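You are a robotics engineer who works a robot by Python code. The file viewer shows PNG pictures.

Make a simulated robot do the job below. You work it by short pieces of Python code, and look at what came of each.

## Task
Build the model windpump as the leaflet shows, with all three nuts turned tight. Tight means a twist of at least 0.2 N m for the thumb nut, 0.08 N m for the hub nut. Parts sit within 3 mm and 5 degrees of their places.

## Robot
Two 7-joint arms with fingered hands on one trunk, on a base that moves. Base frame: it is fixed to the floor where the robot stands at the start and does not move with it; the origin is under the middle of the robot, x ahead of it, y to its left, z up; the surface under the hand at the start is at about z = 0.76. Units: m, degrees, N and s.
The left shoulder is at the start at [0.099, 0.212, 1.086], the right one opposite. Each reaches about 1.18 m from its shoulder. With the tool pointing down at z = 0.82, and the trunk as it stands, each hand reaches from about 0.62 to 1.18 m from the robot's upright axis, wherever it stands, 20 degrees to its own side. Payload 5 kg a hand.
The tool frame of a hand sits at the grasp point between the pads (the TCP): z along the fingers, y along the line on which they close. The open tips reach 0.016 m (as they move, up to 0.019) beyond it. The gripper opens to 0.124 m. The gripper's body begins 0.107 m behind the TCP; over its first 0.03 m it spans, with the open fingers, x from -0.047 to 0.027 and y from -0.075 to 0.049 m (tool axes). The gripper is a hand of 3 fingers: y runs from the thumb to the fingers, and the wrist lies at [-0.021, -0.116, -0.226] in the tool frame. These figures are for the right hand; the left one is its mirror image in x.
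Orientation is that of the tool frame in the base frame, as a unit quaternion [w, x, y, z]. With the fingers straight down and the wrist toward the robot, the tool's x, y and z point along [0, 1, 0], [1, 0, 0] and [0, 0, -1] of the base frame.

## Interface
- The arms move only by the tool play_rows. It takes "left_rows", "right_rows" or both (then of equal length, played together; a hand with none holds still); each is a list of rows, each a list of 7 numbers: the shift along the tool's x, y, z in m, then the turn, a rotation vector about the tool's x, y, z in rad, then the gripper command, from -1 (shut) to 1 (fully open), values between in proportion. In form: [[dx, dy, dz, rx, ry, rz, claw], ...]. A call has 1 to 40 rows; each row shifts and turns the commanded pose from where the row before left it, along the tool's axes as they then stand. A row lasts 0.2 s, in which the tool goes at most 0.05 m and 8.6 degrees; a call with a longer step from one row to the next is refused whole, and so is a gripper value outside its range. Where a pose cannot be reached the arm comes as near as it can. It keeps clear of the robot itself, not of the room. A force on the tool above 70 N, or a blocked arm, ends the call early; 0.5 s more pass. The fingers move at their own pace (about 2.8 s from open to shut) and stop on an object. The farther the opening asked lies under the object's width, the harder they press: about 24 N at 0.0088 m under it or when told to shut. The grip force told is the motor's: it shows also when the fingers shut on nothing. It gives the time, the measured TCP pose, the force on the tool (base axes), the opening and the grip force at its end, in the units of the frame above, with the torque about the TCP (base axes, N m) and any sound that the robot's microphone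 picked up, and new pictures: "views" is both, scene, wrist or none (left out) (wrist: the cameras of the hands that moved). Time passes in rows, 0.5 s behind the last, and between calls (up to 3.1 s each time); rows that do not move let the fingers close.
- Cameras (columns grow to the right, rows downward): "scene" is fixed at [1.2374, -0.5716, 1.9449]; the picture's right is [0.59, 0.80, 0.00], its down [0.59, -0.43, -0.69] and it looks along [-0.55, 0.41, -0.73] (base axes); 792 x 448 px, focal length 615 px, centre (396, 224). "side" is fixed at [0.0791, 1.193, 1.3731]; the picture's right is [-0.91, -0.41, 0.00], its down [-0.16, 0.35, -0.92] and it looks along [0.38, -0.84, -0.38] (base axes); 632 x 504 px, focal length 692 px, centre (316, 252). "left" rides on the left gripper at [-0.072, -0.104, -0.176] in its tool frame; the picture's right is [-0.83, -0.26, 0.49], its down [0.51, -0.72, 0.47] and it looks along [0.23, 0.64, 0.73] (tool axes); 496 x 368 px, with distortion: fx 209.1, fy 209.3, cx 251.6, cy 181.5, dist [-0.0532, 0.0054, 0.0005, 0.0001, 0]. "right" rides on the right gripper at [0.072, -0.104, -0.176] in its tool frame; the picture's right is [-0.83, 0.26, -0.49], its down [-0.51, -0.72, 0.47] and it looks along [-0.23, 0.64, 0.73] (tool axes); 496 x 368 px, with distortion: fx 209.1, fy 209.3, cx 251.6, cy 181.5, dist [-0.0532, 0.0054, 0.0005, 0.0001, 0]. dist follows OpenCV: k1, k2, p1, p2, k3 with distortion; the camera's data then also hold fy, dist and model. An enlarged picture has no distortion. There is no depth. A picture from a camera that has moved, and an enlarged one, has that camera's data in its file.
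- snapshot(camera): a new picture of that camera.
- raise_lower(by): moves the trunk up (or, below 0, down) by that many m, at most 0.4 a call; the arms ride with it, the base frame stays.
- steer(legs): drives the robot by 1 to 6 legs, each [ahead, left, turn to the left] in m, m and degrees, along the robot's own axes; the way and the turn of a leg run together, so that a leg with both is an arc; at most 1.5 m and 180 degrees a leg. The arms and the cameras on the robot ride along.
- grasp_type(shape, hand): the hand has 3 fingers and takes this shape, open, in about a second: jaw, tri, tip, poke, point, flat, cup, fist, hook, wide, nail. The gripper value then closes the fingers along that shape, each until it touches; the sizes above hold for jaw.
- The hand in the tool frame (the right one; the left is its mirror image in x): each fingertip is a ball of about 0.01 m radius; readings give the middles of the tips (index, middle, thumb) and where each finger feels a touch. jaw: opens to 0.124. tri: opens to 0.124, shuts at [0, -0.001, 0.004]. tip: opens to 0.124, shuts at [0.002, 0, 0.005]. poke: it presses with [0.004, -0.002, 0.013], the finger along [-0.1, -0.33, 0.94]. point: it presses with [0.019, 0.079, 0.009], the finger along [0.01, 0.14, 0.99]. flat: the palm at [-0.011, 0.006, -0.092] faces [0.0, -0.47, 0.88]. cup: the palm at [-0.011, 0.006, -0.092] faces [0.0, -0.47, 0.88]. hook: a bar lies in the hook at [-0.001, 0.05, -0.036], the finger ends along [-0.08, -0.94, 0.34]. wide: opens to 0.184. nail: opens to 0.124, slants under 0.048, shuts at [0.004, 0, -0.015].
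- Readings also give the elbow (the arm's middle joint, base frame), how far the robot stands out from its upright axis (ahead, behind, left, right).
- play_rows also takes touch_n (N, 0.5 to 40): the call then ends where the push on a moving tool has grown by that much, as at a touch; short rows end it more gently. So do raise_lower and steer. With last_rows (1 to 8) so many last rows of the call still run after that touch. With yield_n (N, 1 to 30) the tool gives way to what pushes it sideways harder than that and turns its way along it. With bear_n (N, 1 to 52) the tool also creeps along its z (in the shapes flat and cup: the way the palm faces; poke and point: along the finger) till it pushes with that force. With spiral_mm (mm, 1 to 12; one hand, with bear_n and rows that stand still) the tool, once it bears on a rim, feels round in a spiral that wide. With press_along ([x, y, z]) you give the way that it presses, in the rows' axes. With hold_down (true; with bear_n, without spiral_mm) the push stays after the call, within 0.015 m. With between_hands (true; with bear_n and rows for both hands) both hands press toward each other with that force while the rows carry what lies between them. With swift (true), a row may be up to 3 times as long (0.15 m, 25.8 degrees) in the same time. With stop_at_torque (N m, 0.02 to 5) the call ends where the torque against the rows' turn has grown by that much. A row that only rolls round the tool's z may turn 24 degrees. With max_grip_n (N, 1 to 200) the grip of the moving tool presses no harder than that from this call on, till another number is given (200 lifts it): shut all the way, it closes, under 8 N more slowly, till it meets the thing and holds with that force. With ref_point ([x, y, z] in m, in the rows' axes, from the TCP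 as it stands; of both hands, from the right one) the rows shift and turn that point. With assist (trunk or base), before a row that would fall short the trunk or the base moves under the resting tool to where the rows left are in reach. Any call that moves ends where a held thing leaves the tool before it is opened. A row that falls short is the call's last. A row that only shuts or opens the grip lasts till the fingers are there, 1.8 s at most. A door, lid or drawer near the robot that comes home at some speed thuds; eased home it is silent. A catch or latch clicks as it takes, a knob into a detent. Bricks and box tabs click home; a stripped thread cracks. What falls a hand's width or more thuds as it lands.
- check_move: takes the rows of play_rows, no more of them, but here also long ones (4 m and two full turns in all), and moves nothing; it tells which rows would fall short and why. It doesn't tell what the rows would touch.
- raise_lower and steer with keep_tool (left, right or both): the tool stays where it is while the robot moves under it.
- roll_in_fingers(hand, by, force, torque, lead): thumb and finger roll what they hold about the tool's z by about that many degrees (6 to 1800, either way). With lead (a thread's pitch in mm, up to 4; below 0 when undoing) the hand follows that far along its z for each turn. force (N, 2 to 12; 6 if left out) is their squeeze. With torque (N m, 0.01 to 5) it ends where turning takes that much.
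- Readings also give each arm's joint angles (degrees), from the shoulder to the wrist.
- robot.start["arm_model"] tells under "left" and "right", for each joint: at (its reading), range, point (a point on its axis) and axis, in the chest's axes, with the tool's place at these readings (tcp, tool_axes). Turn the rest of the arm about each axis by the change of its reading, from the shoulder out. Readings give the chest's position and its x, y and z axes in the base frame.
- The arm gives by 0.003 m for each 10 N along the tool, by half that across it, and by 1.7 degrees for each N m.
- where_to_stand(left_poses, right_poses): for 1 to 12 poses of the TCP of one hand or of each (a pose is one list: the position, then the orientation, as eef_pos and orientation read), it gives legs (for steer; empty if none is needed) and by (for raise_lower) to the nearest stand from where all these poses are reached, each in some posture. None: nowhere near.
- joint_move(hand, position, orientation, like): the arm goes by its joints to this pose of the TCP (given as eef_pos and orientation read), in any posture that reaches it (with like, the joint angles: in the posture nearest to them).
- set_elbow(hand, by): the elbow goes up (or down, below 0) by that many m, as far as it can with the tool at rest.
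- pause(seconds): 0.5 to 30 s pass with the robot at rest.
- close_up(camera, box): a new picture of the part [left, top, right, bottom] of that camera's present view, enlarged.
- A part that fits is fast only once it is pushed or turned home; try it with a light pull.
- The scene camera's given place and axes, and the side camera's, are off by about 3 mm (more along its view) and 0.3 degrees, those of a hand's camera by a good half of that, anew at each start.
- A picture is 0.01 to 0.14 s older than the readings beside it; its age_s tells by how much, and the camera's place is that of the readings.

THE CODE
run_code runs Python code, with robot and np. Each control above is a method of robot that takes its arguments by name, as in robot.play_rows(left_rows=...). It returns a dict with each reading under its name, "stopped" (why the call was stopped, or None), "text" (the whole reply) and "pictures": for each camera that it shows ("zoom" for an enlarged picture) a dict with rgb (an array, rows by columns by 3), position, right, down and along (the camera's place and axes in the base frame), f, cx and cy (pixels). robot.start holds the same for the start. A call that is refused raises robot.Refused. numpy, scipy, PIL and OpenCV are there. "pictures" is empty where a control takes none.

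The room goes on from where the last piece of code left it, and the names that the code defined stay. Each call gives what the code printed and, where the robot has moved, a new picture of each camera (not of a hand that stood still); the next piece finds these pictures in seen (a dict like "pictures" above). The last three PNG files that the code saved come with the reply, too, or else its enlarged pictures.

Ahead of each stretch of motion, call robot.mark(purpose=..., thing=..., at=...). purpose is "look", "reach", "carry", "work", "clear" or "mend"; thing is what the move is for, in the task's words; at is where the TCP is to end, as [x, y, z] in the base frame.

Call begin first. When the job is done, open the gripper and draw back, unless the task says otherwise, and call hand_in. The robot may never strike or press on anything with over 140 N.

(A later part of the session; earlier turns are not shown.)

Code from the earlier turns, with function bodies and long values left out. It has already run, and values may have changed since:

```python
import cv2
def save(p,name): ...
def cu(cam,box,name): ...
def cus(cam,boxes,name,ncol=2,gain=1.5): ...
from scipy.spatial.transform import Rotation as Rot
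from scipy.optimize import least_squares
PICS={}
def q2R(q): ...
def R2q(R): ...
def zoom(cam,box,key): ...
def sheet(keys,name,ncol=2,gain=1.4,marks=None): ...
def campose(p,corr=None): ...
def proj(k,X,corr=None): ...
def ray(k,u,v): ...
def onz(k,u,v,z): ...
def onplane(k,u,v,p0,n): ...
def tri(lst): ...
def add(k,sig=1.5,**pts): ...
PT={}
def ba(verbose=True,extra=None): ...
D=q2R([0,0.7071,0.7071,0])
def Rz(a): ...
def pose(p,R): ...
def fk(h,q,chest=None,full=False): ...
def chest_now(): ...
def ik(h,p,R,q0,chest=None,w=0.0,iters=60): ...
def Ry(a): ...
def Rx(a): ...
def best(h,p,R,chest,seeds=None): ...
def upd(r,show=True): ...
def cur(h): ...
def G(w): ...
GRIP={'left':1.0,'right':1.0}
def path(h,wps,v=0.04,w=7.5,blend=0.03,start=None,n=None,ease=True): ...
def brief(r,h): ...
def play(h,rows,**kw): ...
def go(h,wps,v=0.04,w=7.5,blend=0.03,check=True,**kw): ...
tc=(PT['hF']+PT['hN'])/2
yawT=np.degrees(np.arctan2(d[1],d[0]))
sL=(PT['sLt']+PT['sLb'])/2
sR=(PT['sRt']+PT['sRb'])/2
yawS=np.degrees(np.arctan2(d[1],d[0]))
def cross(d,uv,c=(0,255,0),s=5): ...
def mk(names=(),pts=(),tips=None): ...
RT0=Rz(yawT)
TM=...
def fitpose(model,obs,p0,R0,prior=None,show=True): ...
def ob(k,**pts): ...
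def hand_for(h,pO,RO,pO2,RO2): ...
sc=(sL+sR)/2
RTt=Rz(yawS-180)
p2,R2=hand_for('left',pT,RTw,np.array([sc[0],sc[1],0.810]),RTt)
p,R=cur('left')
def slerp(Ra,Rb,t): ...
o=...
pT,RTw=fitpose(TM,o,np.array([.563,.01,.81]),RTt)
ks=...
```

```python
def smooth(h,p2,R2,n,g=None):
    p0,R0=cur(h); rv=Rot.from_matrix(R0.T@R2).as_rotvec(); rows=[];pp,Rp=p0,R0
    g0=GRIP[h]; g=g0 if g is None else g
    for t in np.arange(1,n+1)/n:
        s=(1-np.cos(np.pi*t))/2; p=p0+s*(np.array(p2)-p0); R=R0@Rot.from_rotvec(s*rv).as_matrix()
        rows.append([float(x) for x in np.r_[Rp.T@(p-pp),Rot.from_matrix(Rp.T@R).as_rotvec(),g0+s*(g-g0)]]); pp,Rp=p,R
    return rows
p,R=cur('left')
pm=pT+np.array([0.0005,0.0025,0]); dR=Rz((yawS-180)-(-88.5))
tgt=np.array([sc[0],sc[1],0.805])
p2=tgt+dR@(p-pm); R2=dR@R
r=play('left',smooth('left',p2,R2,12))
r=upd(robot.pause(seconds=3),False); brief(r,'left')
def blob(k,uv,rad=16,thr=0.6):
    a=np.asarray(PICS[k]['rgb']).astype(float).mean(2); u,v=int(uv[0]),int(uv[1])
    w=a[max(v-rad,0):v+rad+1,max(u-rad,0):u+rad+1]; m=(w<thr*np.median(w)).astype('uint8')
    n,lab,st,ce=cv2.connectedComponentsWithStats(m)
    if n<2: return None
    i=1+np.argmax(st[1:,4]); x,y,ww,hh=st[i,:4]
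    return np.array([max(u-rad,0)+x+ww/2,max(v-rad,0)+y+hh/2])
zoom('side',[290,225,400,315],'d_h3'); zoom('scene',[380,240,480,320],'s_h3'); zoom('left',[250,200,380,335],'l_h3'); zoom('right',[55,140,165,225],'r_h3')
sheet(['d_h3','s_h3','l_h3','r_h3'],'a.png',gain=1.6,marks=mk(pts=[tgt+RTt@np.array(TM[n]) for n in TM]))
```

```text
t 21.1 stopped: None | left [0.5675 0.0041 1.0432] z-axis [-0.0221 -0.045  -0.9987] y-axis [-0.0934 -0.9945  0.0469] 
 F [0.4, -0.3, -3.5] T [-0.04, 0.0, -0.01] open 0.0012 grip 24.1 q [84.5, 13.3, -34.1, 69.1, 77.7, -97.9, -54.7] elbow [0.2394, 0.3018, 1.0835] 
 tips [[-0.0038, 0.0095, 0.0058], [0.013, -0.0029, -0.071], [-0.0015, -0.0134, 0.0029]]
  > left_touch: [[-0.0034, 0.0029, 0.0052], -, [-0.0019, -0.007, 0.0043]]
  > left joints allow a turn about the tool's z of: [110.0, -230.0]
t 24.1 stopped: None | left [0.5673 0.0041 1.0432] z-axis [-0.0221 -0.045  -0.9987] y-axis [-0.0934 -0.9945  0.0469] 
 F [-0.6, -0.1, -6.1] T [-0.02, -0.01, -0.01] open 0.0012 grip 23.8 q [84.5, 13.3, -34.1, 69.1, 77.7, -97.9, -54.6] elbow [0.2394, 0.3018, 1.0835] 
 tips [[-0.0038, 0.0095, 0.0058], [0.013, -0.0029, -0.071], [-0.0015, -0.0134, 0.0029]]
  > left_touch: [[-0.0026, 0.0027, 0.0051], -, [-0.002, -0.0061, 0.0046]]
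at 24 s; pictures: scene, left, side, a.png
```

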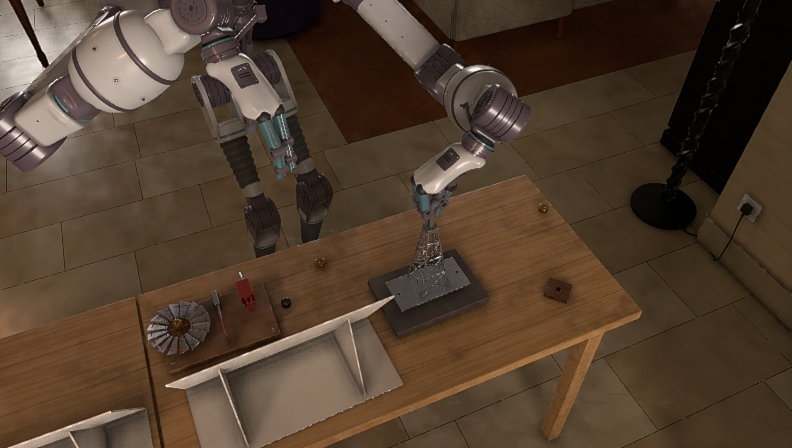

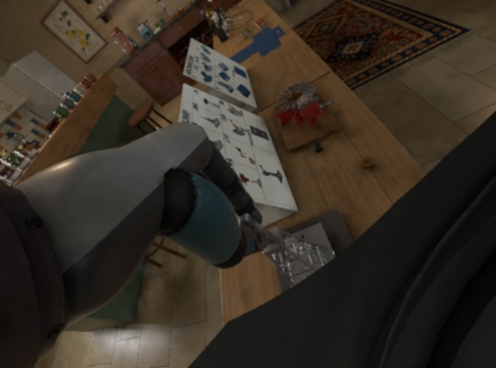

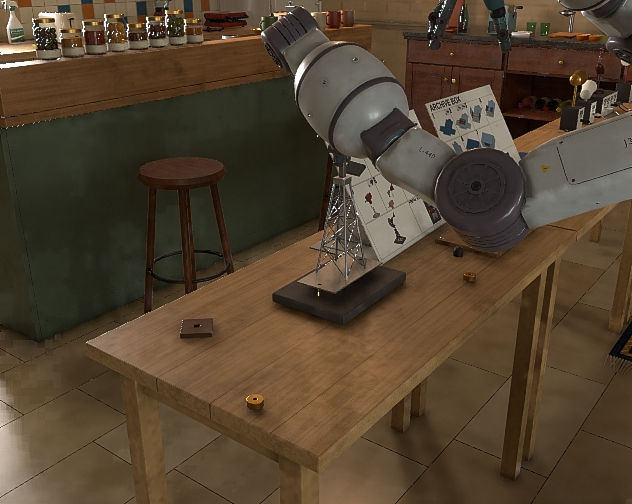

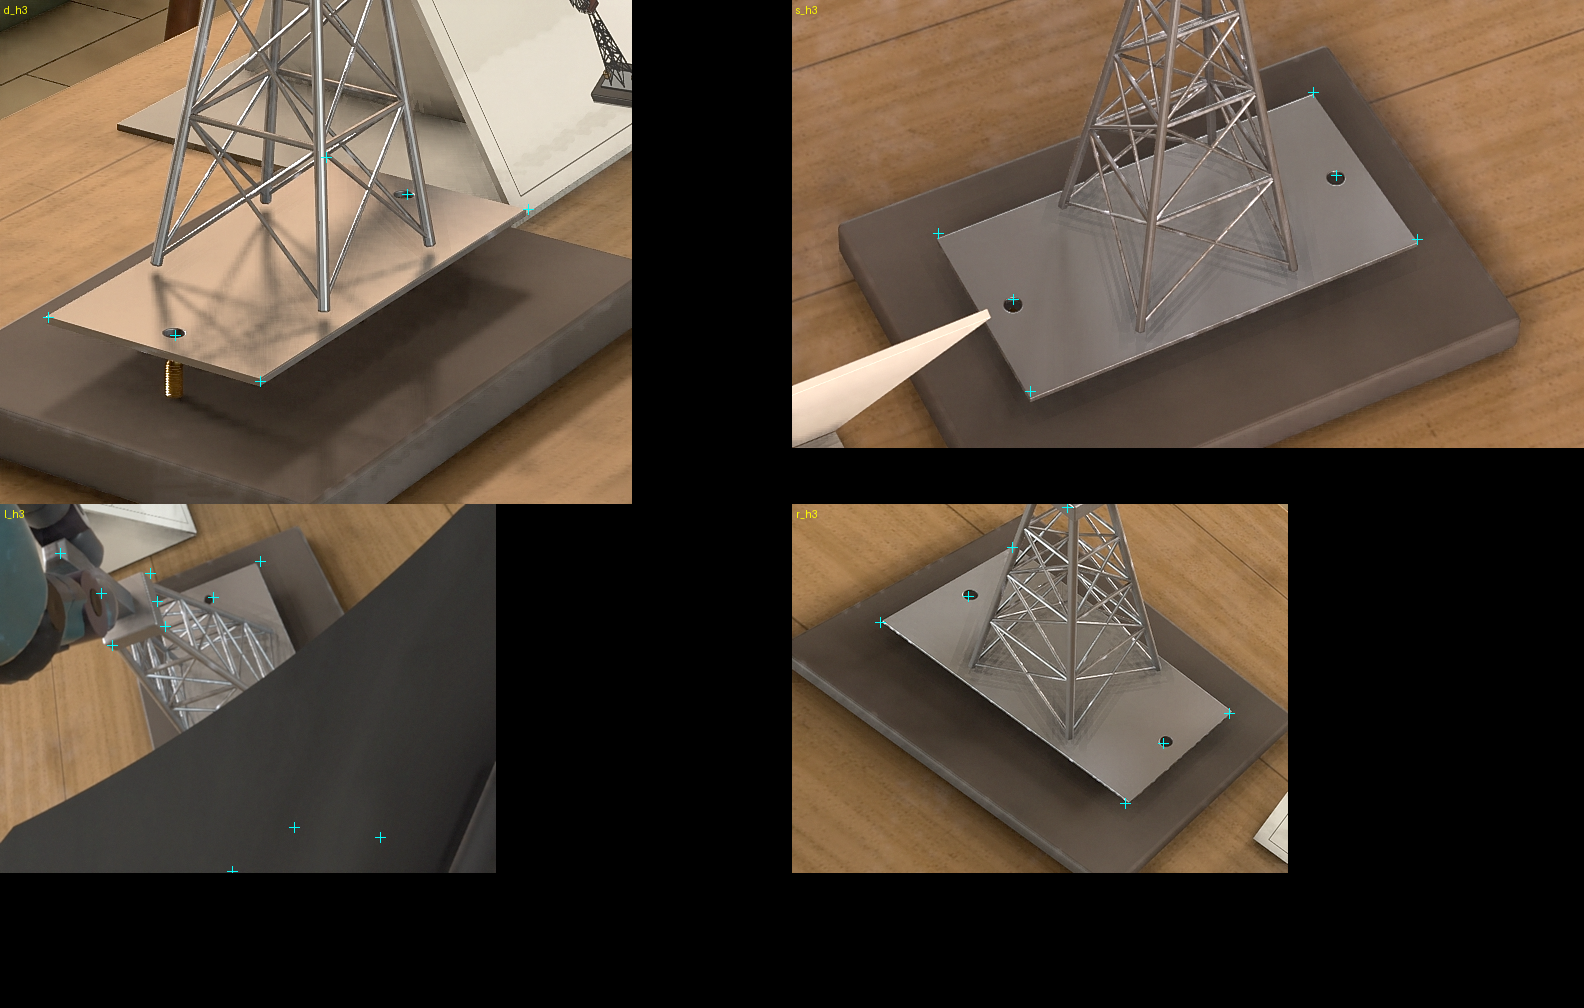

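```python
o=ob('d_h3',hN=(173.5,332.5),hF=(404,194.5),tNL=(48,315),tNR=(260,380),tFR=(525,210))+ob('s_h3',hF=(221,304),hN=(543.5,178),tFR=(147,238),tFL=(239,398),tNL=(625,242),tNR=(521,95))+ob('r_h3',hN=(178,91),hF=(374,237),tNR=(90,118),tFR=(336,298),tFL=(439,209))
pT,RTw=fitpose(TM,o,tgt,RTt); print(pT-tgt, pT+RTw@np.array(TM['hN'])-PT['sLt'], pT+RTw@np.array(TM['hF'])-PT['sRt'])
p,R=cur('left')
dxy=(tgt-pT)*[1,1,0]
r=play('left',smooth('left',p+0.8*dxy+[0,0,-0.0105],R,14))
zoom('side',[290,225,400,315],'d_h4'); zoom('scene',[380,240,480,320],'s_h4'); zoom('right',[55,140,165,225],'r_h4')
sheet(['d_h4','s_h4','r_h4'],'a.png',gain=1.6)
```

```text
pos [0.5638 0.0095 0.8048] ypr [-100.465     0.3856    0.0402] zaxis [-0.0019 -0.0065  1.    ] 
res [ 0.3  0.9  0.1  0.1 -1.2  0.7 -0.2 -0.8  0.4 -0.   0.5  0.2  1.  -0.6 -0.9  0.4  0.4 -1.5  0.4 -0.7  0.1 -0.5  0.5  0.9  0.1  1.7  1.4 -0.1  1.   0.6  0.4
 -0.4]
[ 0.0012 -0.0008 -0.0002] [ 0.0008 -0.0008  0.0092] [ 0.0015 -0.0012  0.0089]
t 27.0 stopped: None | left [0.5652 0.0036 1.0322] z-axis [-0.0221 -0.045  -0.9987] y-axis [-0.0934 -0.9945  0.0469] 
 F [0.7, 0.0, -4.7] T [0.0, -0.01, 0.0] open 0.0012 grip 23.9 q [83.7, 13.4, -34.2, 69.4, 77.4, -97.5, -55.0] elbow [0.2354, 0.3015, 1.0793] 
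 tips [[-0.0038, 0.0095, 0.0058], [0.013, -0.0029, -0.071], [-0.0015, -0.0134, 0.0029]]
  > left_touch: [[-0.0029, 0.0033, 0.0054], -, [-0.0021, -0.0066, 0.0034]]
  > left joints allow a turn about the tool's z of: [110.0, -130.0]
at 27 s; pictures: scene, left, side, a.png
```

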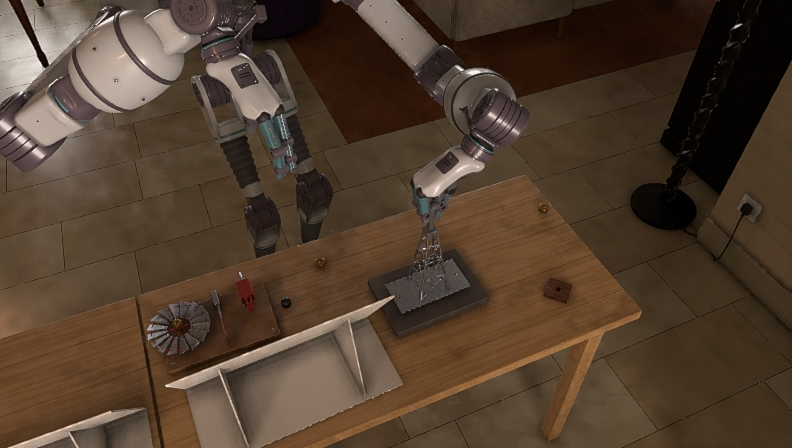

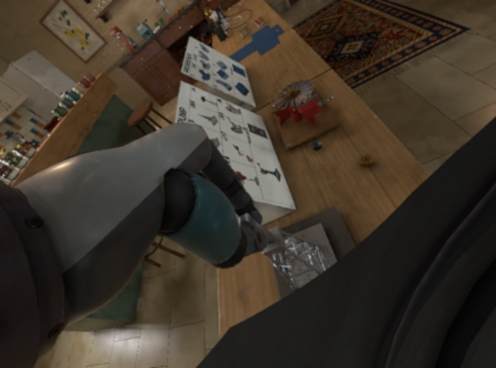

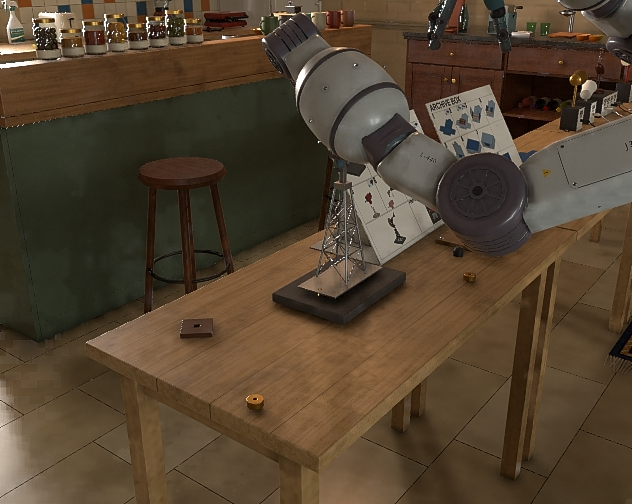

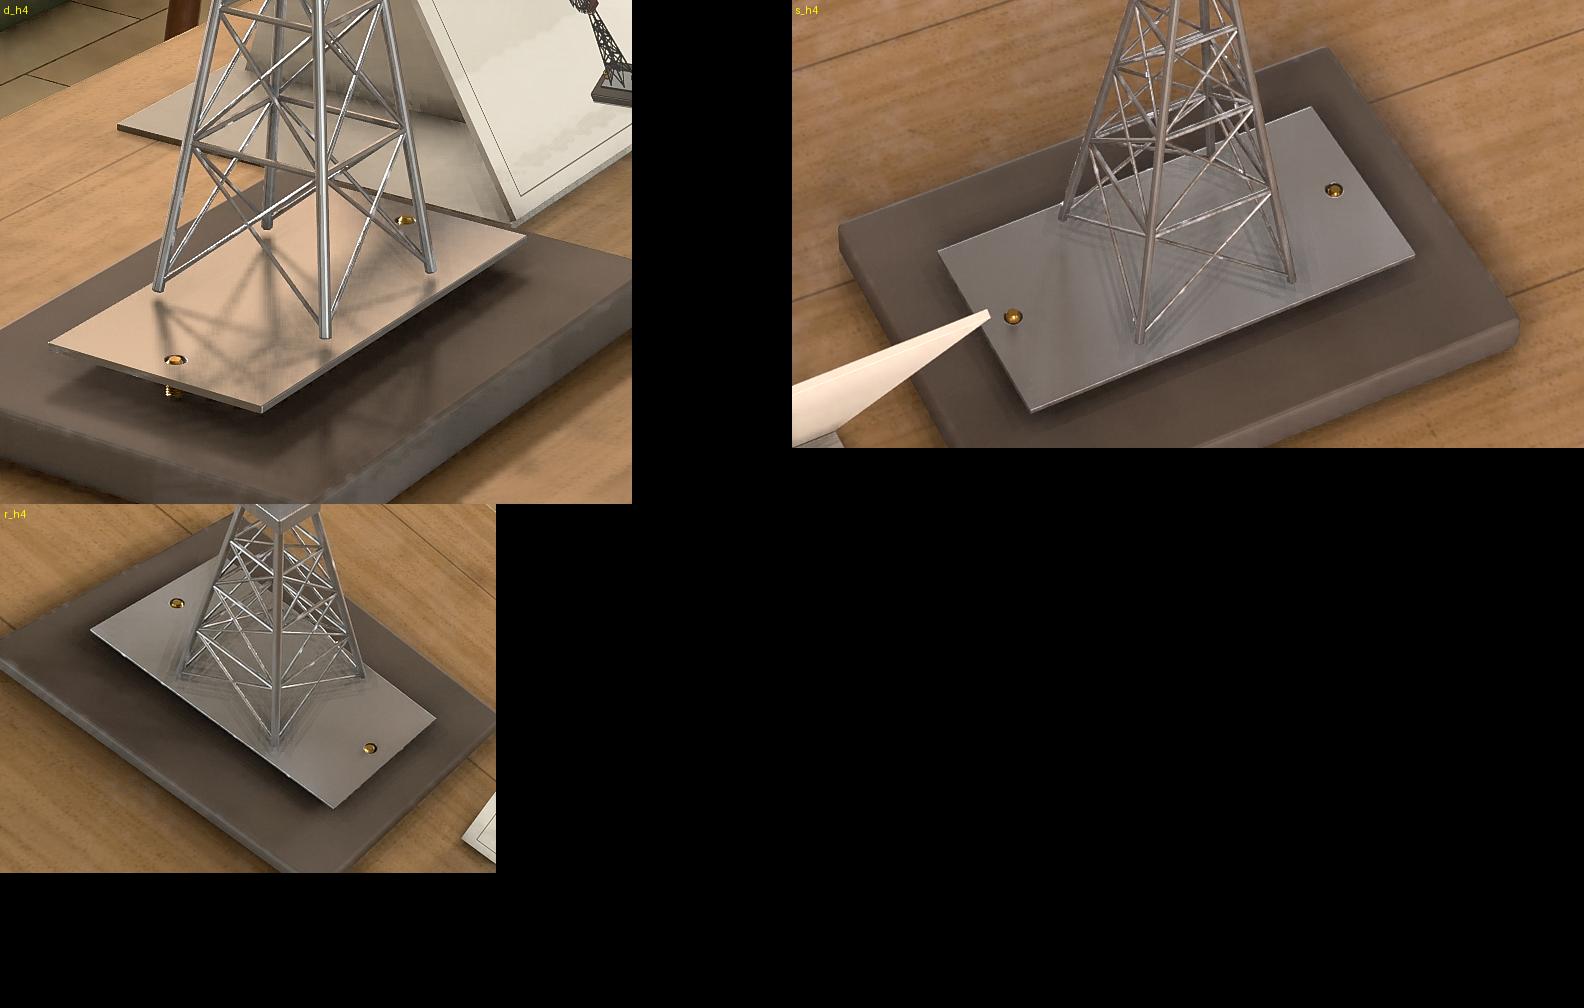

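```python
p,R=cur('left')
def line(h,d,n,g=None):
    p,R=cur(h); s=R.T@np.array(d,float)/n
    return [[float(s[0]),float(s[1]),float(s[2]),0,0,0,GRIP[h] if g is None else g] for _ in range(n)]
r=play('left',line('left',[0,0,-0.0125],8),touch_n=5)
zoom('side',[290,225,400,315],'d_h5'); zoom('scene',[380,240,480,320],'s_h5')
sheet(['d_h5','s_h5'],'a.png',gain=1.6)
```

```text
t 29.3 stopped: stopped in row 8 (left hand): the force on the tool changed by as much as was asked; the commanded pose now lies on the row's line, as far along as the tool got | left [0.5649 0.0045 1.0235] z-axis [-0.0242 -0.0449 -0.9987] y-axis [-0.0953 -0.9943  0.047 ] 
 F [-0.4, 1.5, -2.3] T [-0.06, 0.03, 0.01] open 0.0002 grip 24.2 q [83.0, 13.5, -34.2, 69.4, 77.2, -97.1, -55.6] elbow [0.2315, 0.3078, 1.0749] 
 tips [[-0.0032, 0.0095, 0.0057], [0.013, -0.0029, -0.071], [-0.0013, -0.0154, 0.0027]]
  > left_touch: [[-0.0032, 0.0031, 0.006], -, [-0.001, -0.0072, 0.004]]
  > left joints allow a turn about the tool's z of: [110.0, -130.0]
  > stopped in row 8 (left hand): the force on the tool changed by as much as was asked; the commanded pose now lies on the row's line, as far along as the tool got
at 29 s; pictures: scene, left, side, a.png
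```

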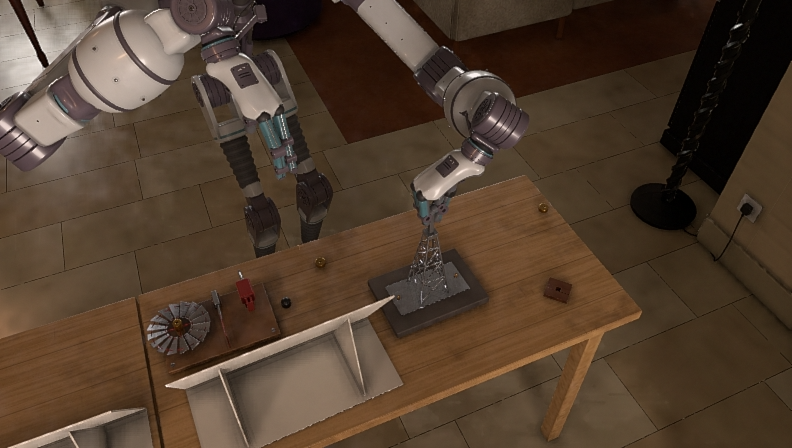

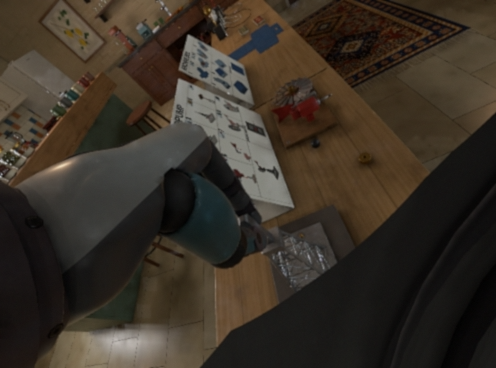

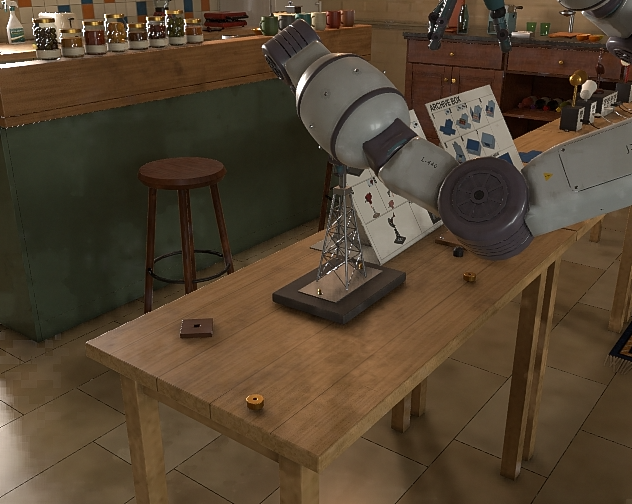

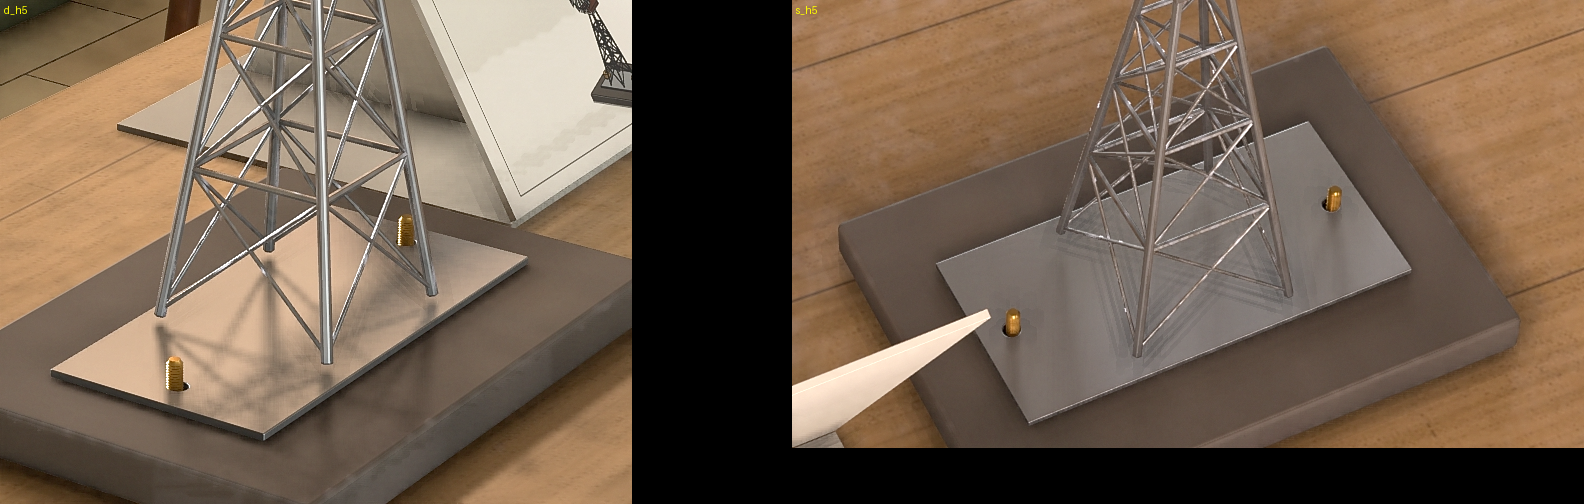

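```python
for uv in [(355,269),(298,274),(246,261),(398,249),(423,218),(340,146),(283,151),(211,216)]:
    X=onz('d_n1',*uv,0.7752)-PT['n1']; print(np.round(X*1000,1),round(np.linalg.norm(X)*1000,1),round(np.degrees(np.arctan2(X[1],X[0]))%30,1))
p,R=cur('left')
robot.mark(purpose='clear',thing='tower',at=(p+[0,0,0.07]).tolist())
rows=[[0,0,0,0,0,0,G(0.05)]]+line('left',[0,0,0.06],3,G(0.05))
r=play('left',rows)
n1=PT['n1']; RN=Rz(-11)@D
robot.mark(purpose='reach',thing='thumb nut',at=[float(n1[0]),float(n1[1]),0.776])
p,R=cur('left')
r=go('left',[(p+[-0.01,0.12,0.01],slerp(R,RN,0.35)),([n1[0],n1[1],0.93],RN),([n1[0],n1[1],0.81],RN)],v=0.04,w=8,blend=0.05)
zoom('left',[215,190,315,290],'l_n1'); zoom('side',[215,335,305,420],'d_n1b'); zoom('scene',[510,165,580,225],'s_n1b')
sheet(['l_n1','d_n1b','s_n1b'],'a.png',gain=1.6,marks=mk(['n1'],tips='left'))
```

```text
[-10.2   9.2  -0. ] 13.7 17.8
[-4.6 12.9 -0. ] 13.6 19.6
[ 2.3 13.1 -0. ] 13.3 20.2
[-12.8   3.6  -0. ] 13.3 14.3
[-12.5  -3.2  -0. ] 12.9 14.3
[  3.7 -12.2  -0. ] 12.8 16.9
[ 9.4 -8.5 -0. ] 12.7 18.0
[10.6  6.8 -0. ] 12.6 2.8
t 32.0 stopped: None | left [0.5647 0.0039 1.0832] z-axis [-0.0221 -0.045  -0.9987] y-axis [-0.0934 -0.9945  0.0469] 
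 F [-0.4, 0.2, -0.7] T [-0.01, 0.0, 0.0] open 0.0502 grip 0.1 q [86.8, 13.0, -33.2, 69.9, 78.5, -100.2, -52.3] elbow [0.246, 0.3002, 1.101] 
 tips [[0.0002, 0.034, 0.0054], [0.0134, -0.0048, -0.0563], [0.001, -0.0354, 0.003]]
  > left joints allow a turn about the tool's z of: [100.0, -120.0]
t 35.9 stopped: None | left [0.5279 0.4353 0.8115] z-axis [-0.0053  0.0034 -1.    ] y-axis [ 0.9804 -0.1969 -0.0059] 
 F [0.1, -0.2, 0.5] T [-0.01, 0.0, 0.01] open 0.0502 grip 0.1 q [46.2, 41.7, -13.5, 88.4, 46.2, -66.2, -2.4] elbow [-0.0158, 0.5232, 0.9645] 
 tips [[0.0002, 0.034, 0.0054], [0.0134, -0.0048, -0.0563], [0.001, -0.0354, 0.003]]
  > left joints allow a turn about the tool's z of: [160.0, -210.0]
at 36 s; pictures: scene, left, side, a.png
```

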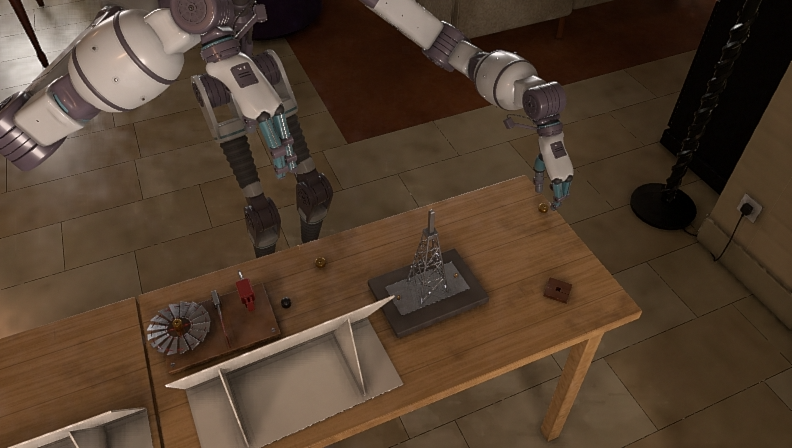

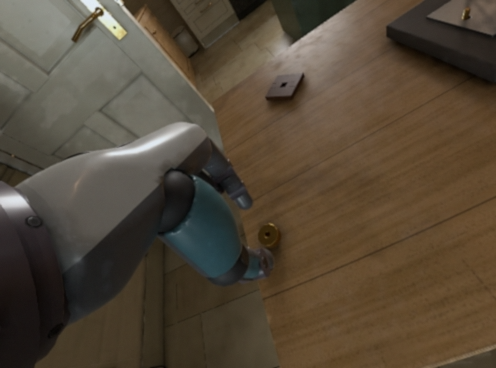

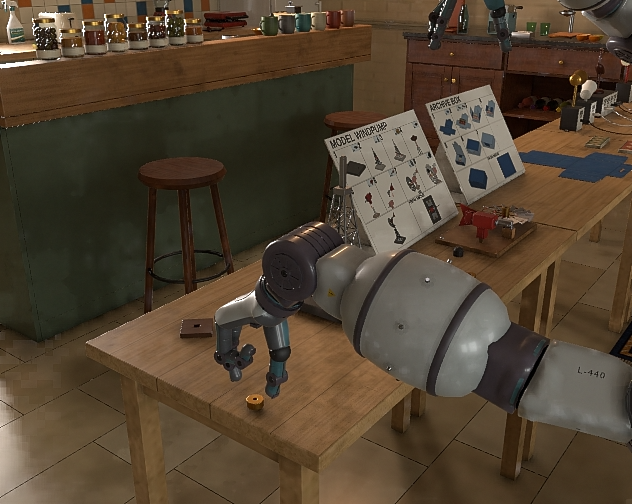

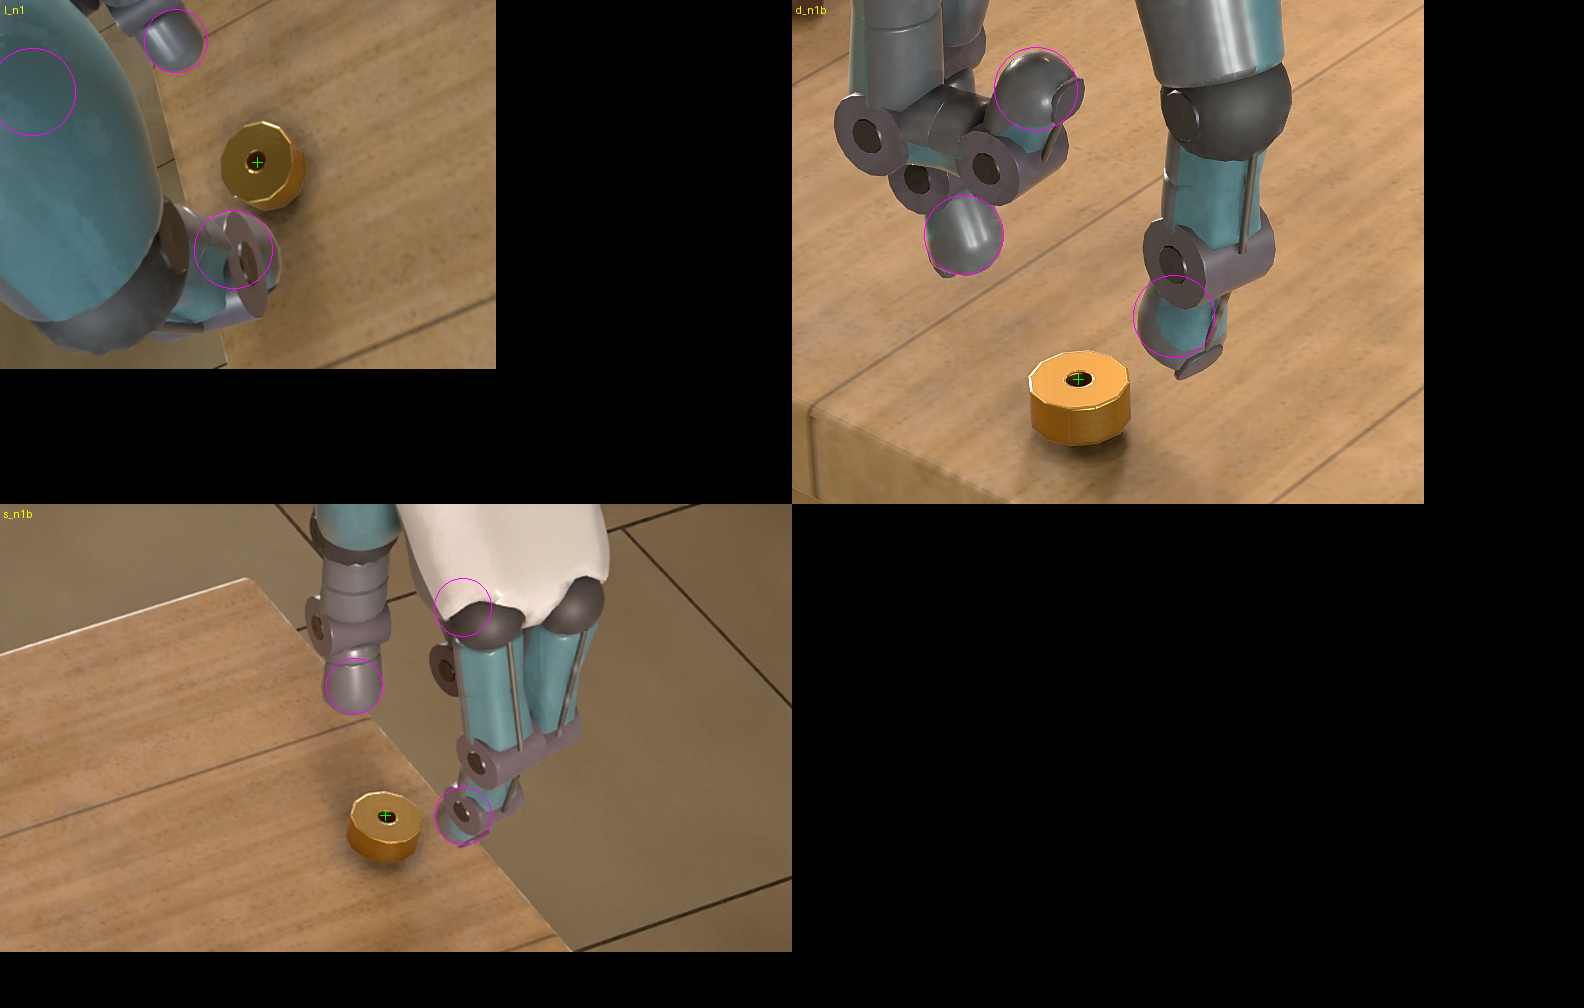

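```python
add('l_n1',n1=(255.5,161))
RN=Rz(-28)@D@Rx(-3)
def tcp_for(c,R,off): return np.array(c)-R@np.array(off)
pg=tcp_for([n1[0],n1[1],0.7700],RN,[-0.0003,-0.001,0.0042])
r=play('left',smooth('left',pg+[0,0,0.006],RN,5,G(0.04)))
p,R=cur('left')
r=play('left',line('left',pg-p,3),touch_n=3)
zoom('left',[215,190,315,290],'l_n1c'); zoom('side',[225,370,285,425],'d_n1c'); zoom('scene',[520,185,570,225],'s_n1c')
sheet(['l_n1c','d_n1c','s_n1c'],'a.png',gain=1.6,marks=mk(['n1'],tips='left')); print(pg)
```

```text
t 37.3 stopped: None | left [0.5292 0.4333 0.7805] z-axis [ 0.0505 -0.0256 -0.9984] y-axis [ 0.8829 -0.4662  0.0566] 
 F [-0.1, 0.4, 0.3] T [0.02, 0.0, -0.03] open 0.0384 grip 0.0 q [46.0, 42.3, -14.2, 82.2, 61.2, -60.7, -26.0] elbow [-0.016, 0.5284, 0.9669] 
 tips [[-0.0011, 0.0298, 0.0045], [0.0134, -0.0048, -0.0563], [0.0002, -0.0311, 0.0036]]
  > left joints allow a turn about the tool's z of: [150.0, -230.0]
t 38.4 stopped: stopped in row 3 (left hand): the force on the tool changed by as much as was asked; the commanded pose now lies on the row's line, as far along as the tool got | left [0.5277 0.4339 0.7783] z-axis [ 0.046  -0.026  -0.9986] y-axis [ 0.8831 -0.4663  0.0528] 
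 F [0.3, 0.6, 0.6] T [0.01, 0.04, 0.03] open 0.0387 grip 0.1 q [45.9, 42.3, -14.2, 82.2, 61.2, -60.6, -26.0] elbow [-0.018, 0.5255, 0.9647] 
 tips [[-0.0011, 0.0298, 0.0045], [0.0134, -0.0048, -0.0563], [0.0002, -0.0311, 0.0036]]
  > left joints allow a turn about the tool's z of: [150.0, -230.0]
  > stopped in row 3 (left hand): the force on the tool changed by as much as was asked; the commanded pose now lies on the row's line, as far along as the tool got
[0.5274 0.4335 0.7742]
at 38 s; pictures: scene, left, side, a.png
```

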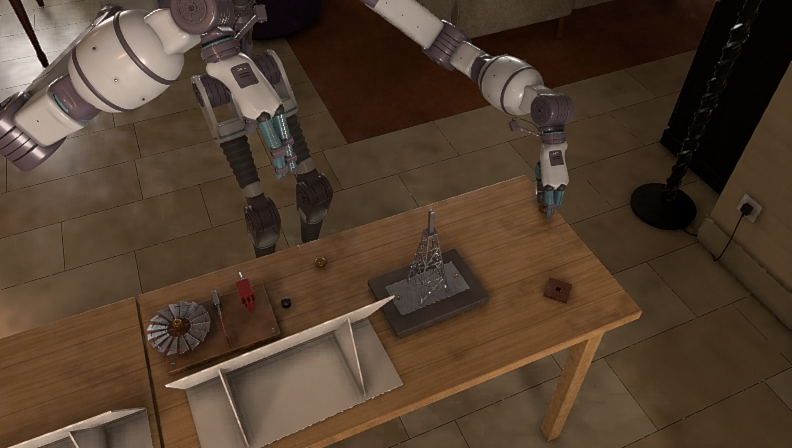

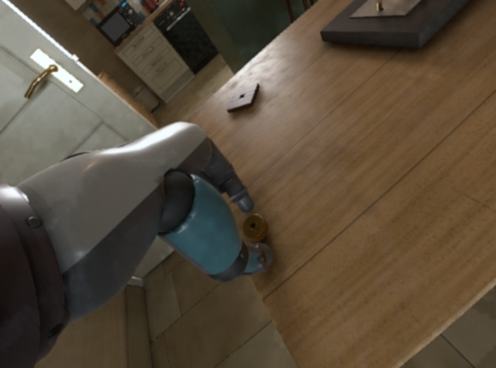

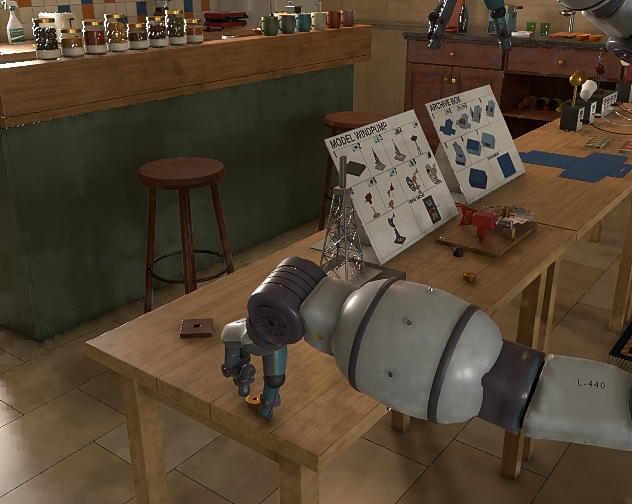

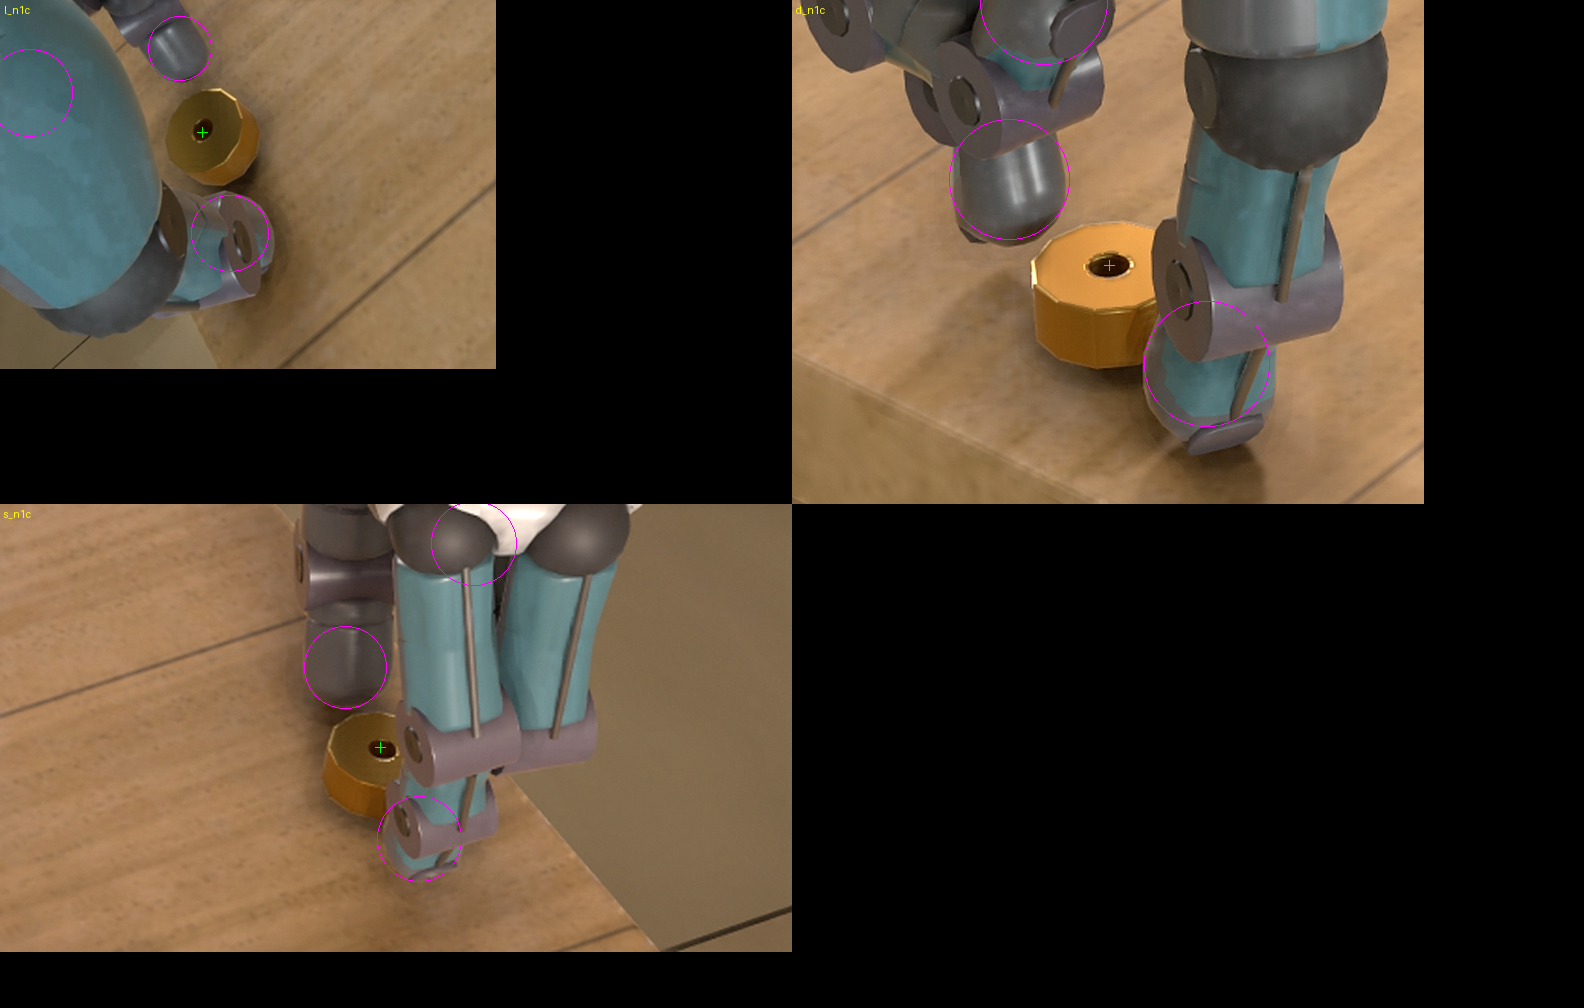

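```python
RN=Rz(-28)@D
pg=tcp_for([n1[0],n1[1],0.0],RN,[-0.0005,-0.001,0]); pg[2]=0.7768
rows=smooth('left',pg,RN,3)
rows+=[[0,0,0,0,0,0,G(0.012)]]*2
r=play('left',rows,max_grip_n=12)
zoom('left',[215,190,315,290],'l_n1c'); zoom('side',[225,370,285,425],'d_n1c'); zoom('scene',[520,185,570,225],'s_n1c')
sheet(['l_n1c','d_n1c','s_n1c'],'a.png',gain=1.6,marks=mk(['n1'],tips='left')); print(pg)
```

```text
t 40.6 stopped: None | left [0.5267 0.4347 0.7769] z-axis [ 0.0052  0.0031 -1.    ] y-axis [ 0.8796 -0.4757  0.0031] 
 F [1.1, -0.1, 1.4] T [-0.02, -0.03, 0.01] open 0.0199 grip 12.4 q [47.6, 42.2, -15.9, 81.4, 59.7, -63.0, -25.2] elbow [-0.0059, 0.5259, 0.9658] 
 tips [[-0.0026, 0.0187, 0.0049], [0.0123, -0.0043, -0.0668], [0.0001, -0.0199, 0.0029]]
  > left_touch: [[-0.0022, 0.013, 0.0055], -, [-0.0015, -0.0121, 0.0028]]
  > left joints allow a turn about the tool's z of: [140.0, -230.0]
[0.5277 0.4336 0.7768]
at 41 s; pictures: scene, left, side, a.png
```

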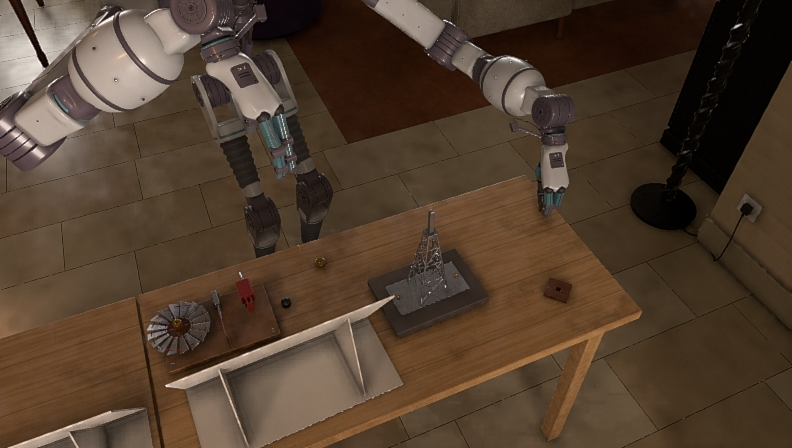

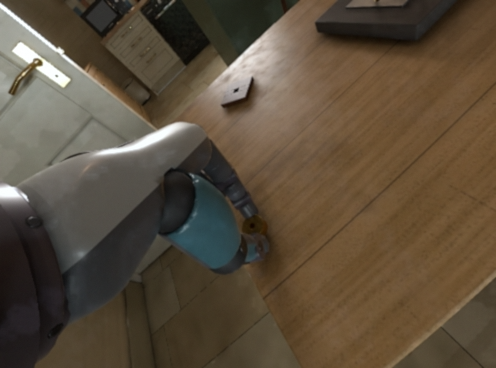

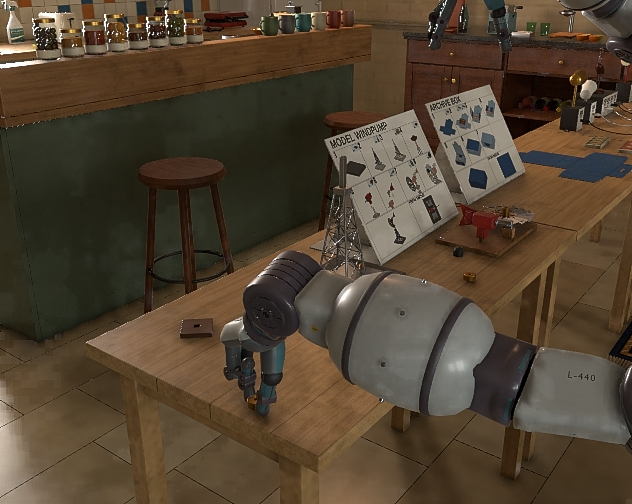

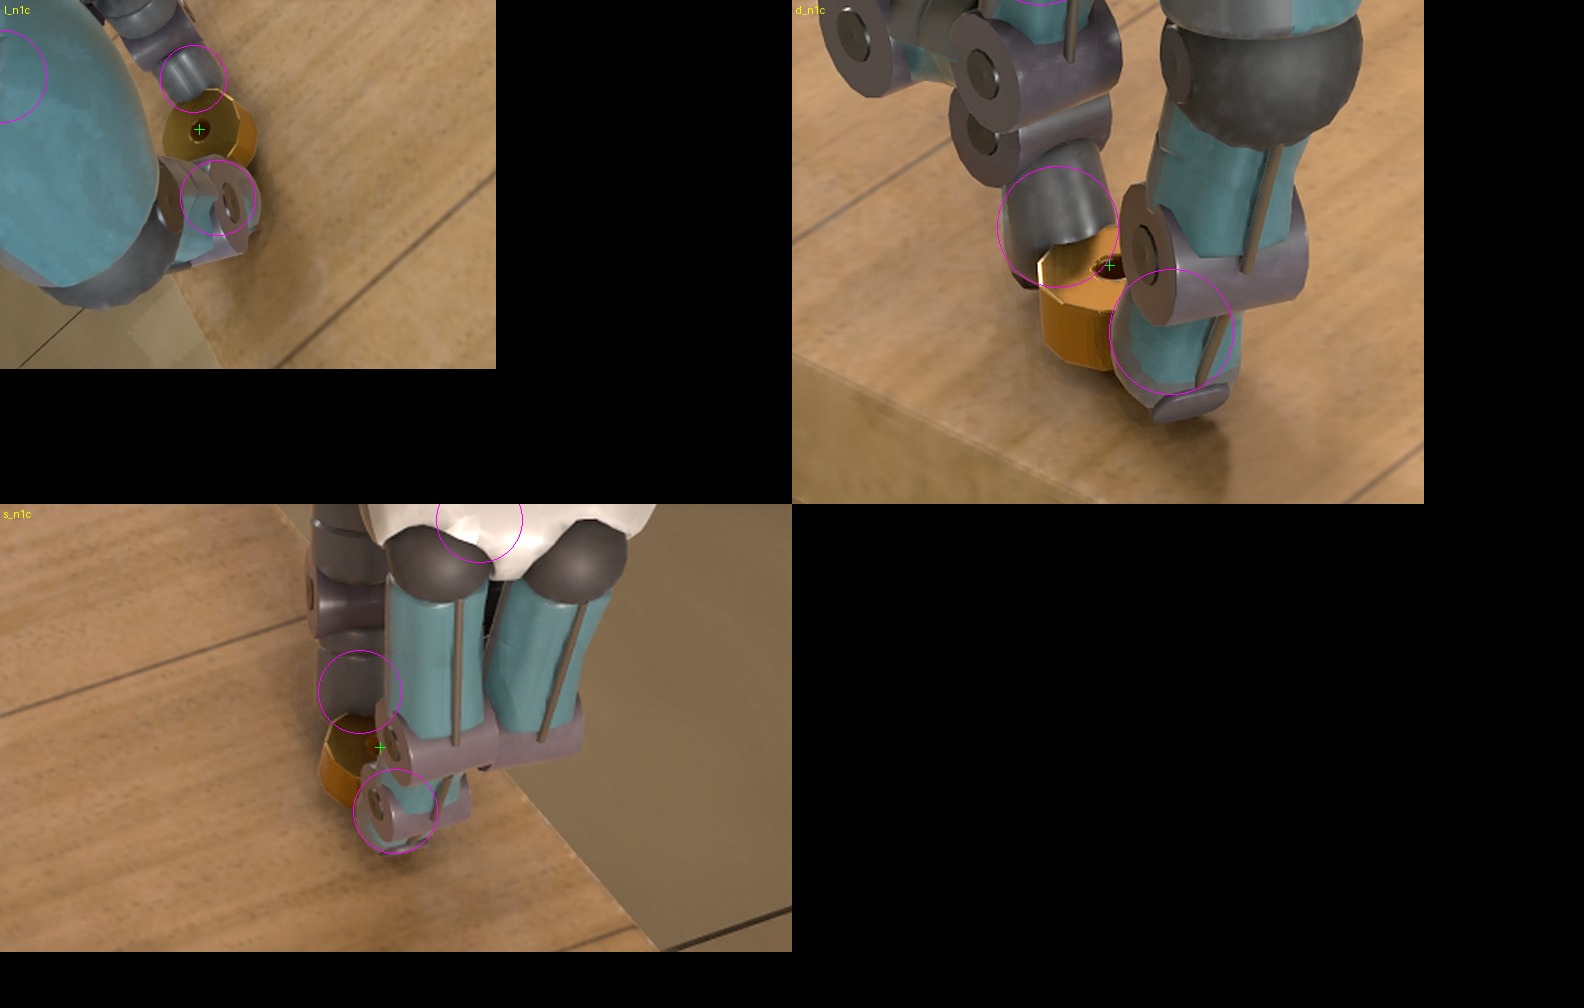

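```python
p,R=cur('left'); offN=R.T@(PT['n1']-p); print(offN)
RS=Rz(-11)@D; sLt=PT['sLt']
ph=tcp_for([sLt[0],sLt[1],0.796+0.015+0.009],RS,offN)
robot.mark(purpose='carry',thing='thumb nut',at=ph.tolist())
r=go('left',[(p+[0,0,0.07],R),(ph+[0,0.03,0.035],RS),(ph,RS)],v=0.03,blend=0.03)
def box(cam,X,w,h=None):
    k={'scene':'s_all0'}.get(cam)
    p=robot.snapshot(camera=cam)['pictures'][cam]; p=dict(p); p['cam']=cam; PICS['_']=p
    o,Rc=campose(p); v=(np.array(X)-o)@Rc; x,y=v[0]/v[2],v[1]/v[2]
    if 'dist' in p:
        r2=x*x+y*y; s=1+p['dist'][0]*r2+p['dist'][1]*r2*r2; x*=s;y*=s
    u,vv=p['cx']+p['f']*x,p['cy']+p['f']*y
    H,W=p['rgb'].shape[:2]; hw=max(w/2/v[2]*p['f'],W/16); hh=hw*H/W
    u=np.clip(u,hw,W-hw); vv=np.clip(vv,hh,H-hh)
    return [u-hw,vv-hh,u+hw,vv+hh]
def look(tag,X,w=0.1,cams=('left','right','side','scene'),gain=1.6,marks=None,name='a.png'):
    ks=[]
    for c in cams:
        k={'left':'l','right':'r','side':'d','scene':'s'}[c]+'_'+tag; zoom(c,box(c,X,w),k); ks.append(k)
    sheet(ks,name,gain=gain,marks=marks); return ks
look('n1h',sLt+[0,0,0.012],0.09,marks=mk(['sLt']))
```

```text
[-0.001   0.0004  0.0017]
t 44.4 stopped: None | left [0.5787 0.0847 0.8223] z-axis [-0.0044 -0.001  -1.    ] y-axis [ 0.9826 -0.1859 -0.0041] 
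 F [0.2, -0.2, -1.4] T [0.01, 0.01, 0.0] open 0.0202 grip 12.1 q [58.1, 17.5, -31.9, 89.2, 20.1, -75.9, 20.9] elbow [0.0973, 0.336, 0.9233] 
 tips [[-0.0026, 0.0187, 0.0049], [0.0112, -0.0026, -0.0699], [-0.0015, -0.0202, 0.0026]]
  > left_touch: [[-0.003, 0.0123, 0.0055], -, [-0.0022, -0.0119, 0.0032]]
  > left joints allow a turn about the tool's z of: [150.0, -130.0]
at 44 s; pictures: scene, left, side, a.png
```

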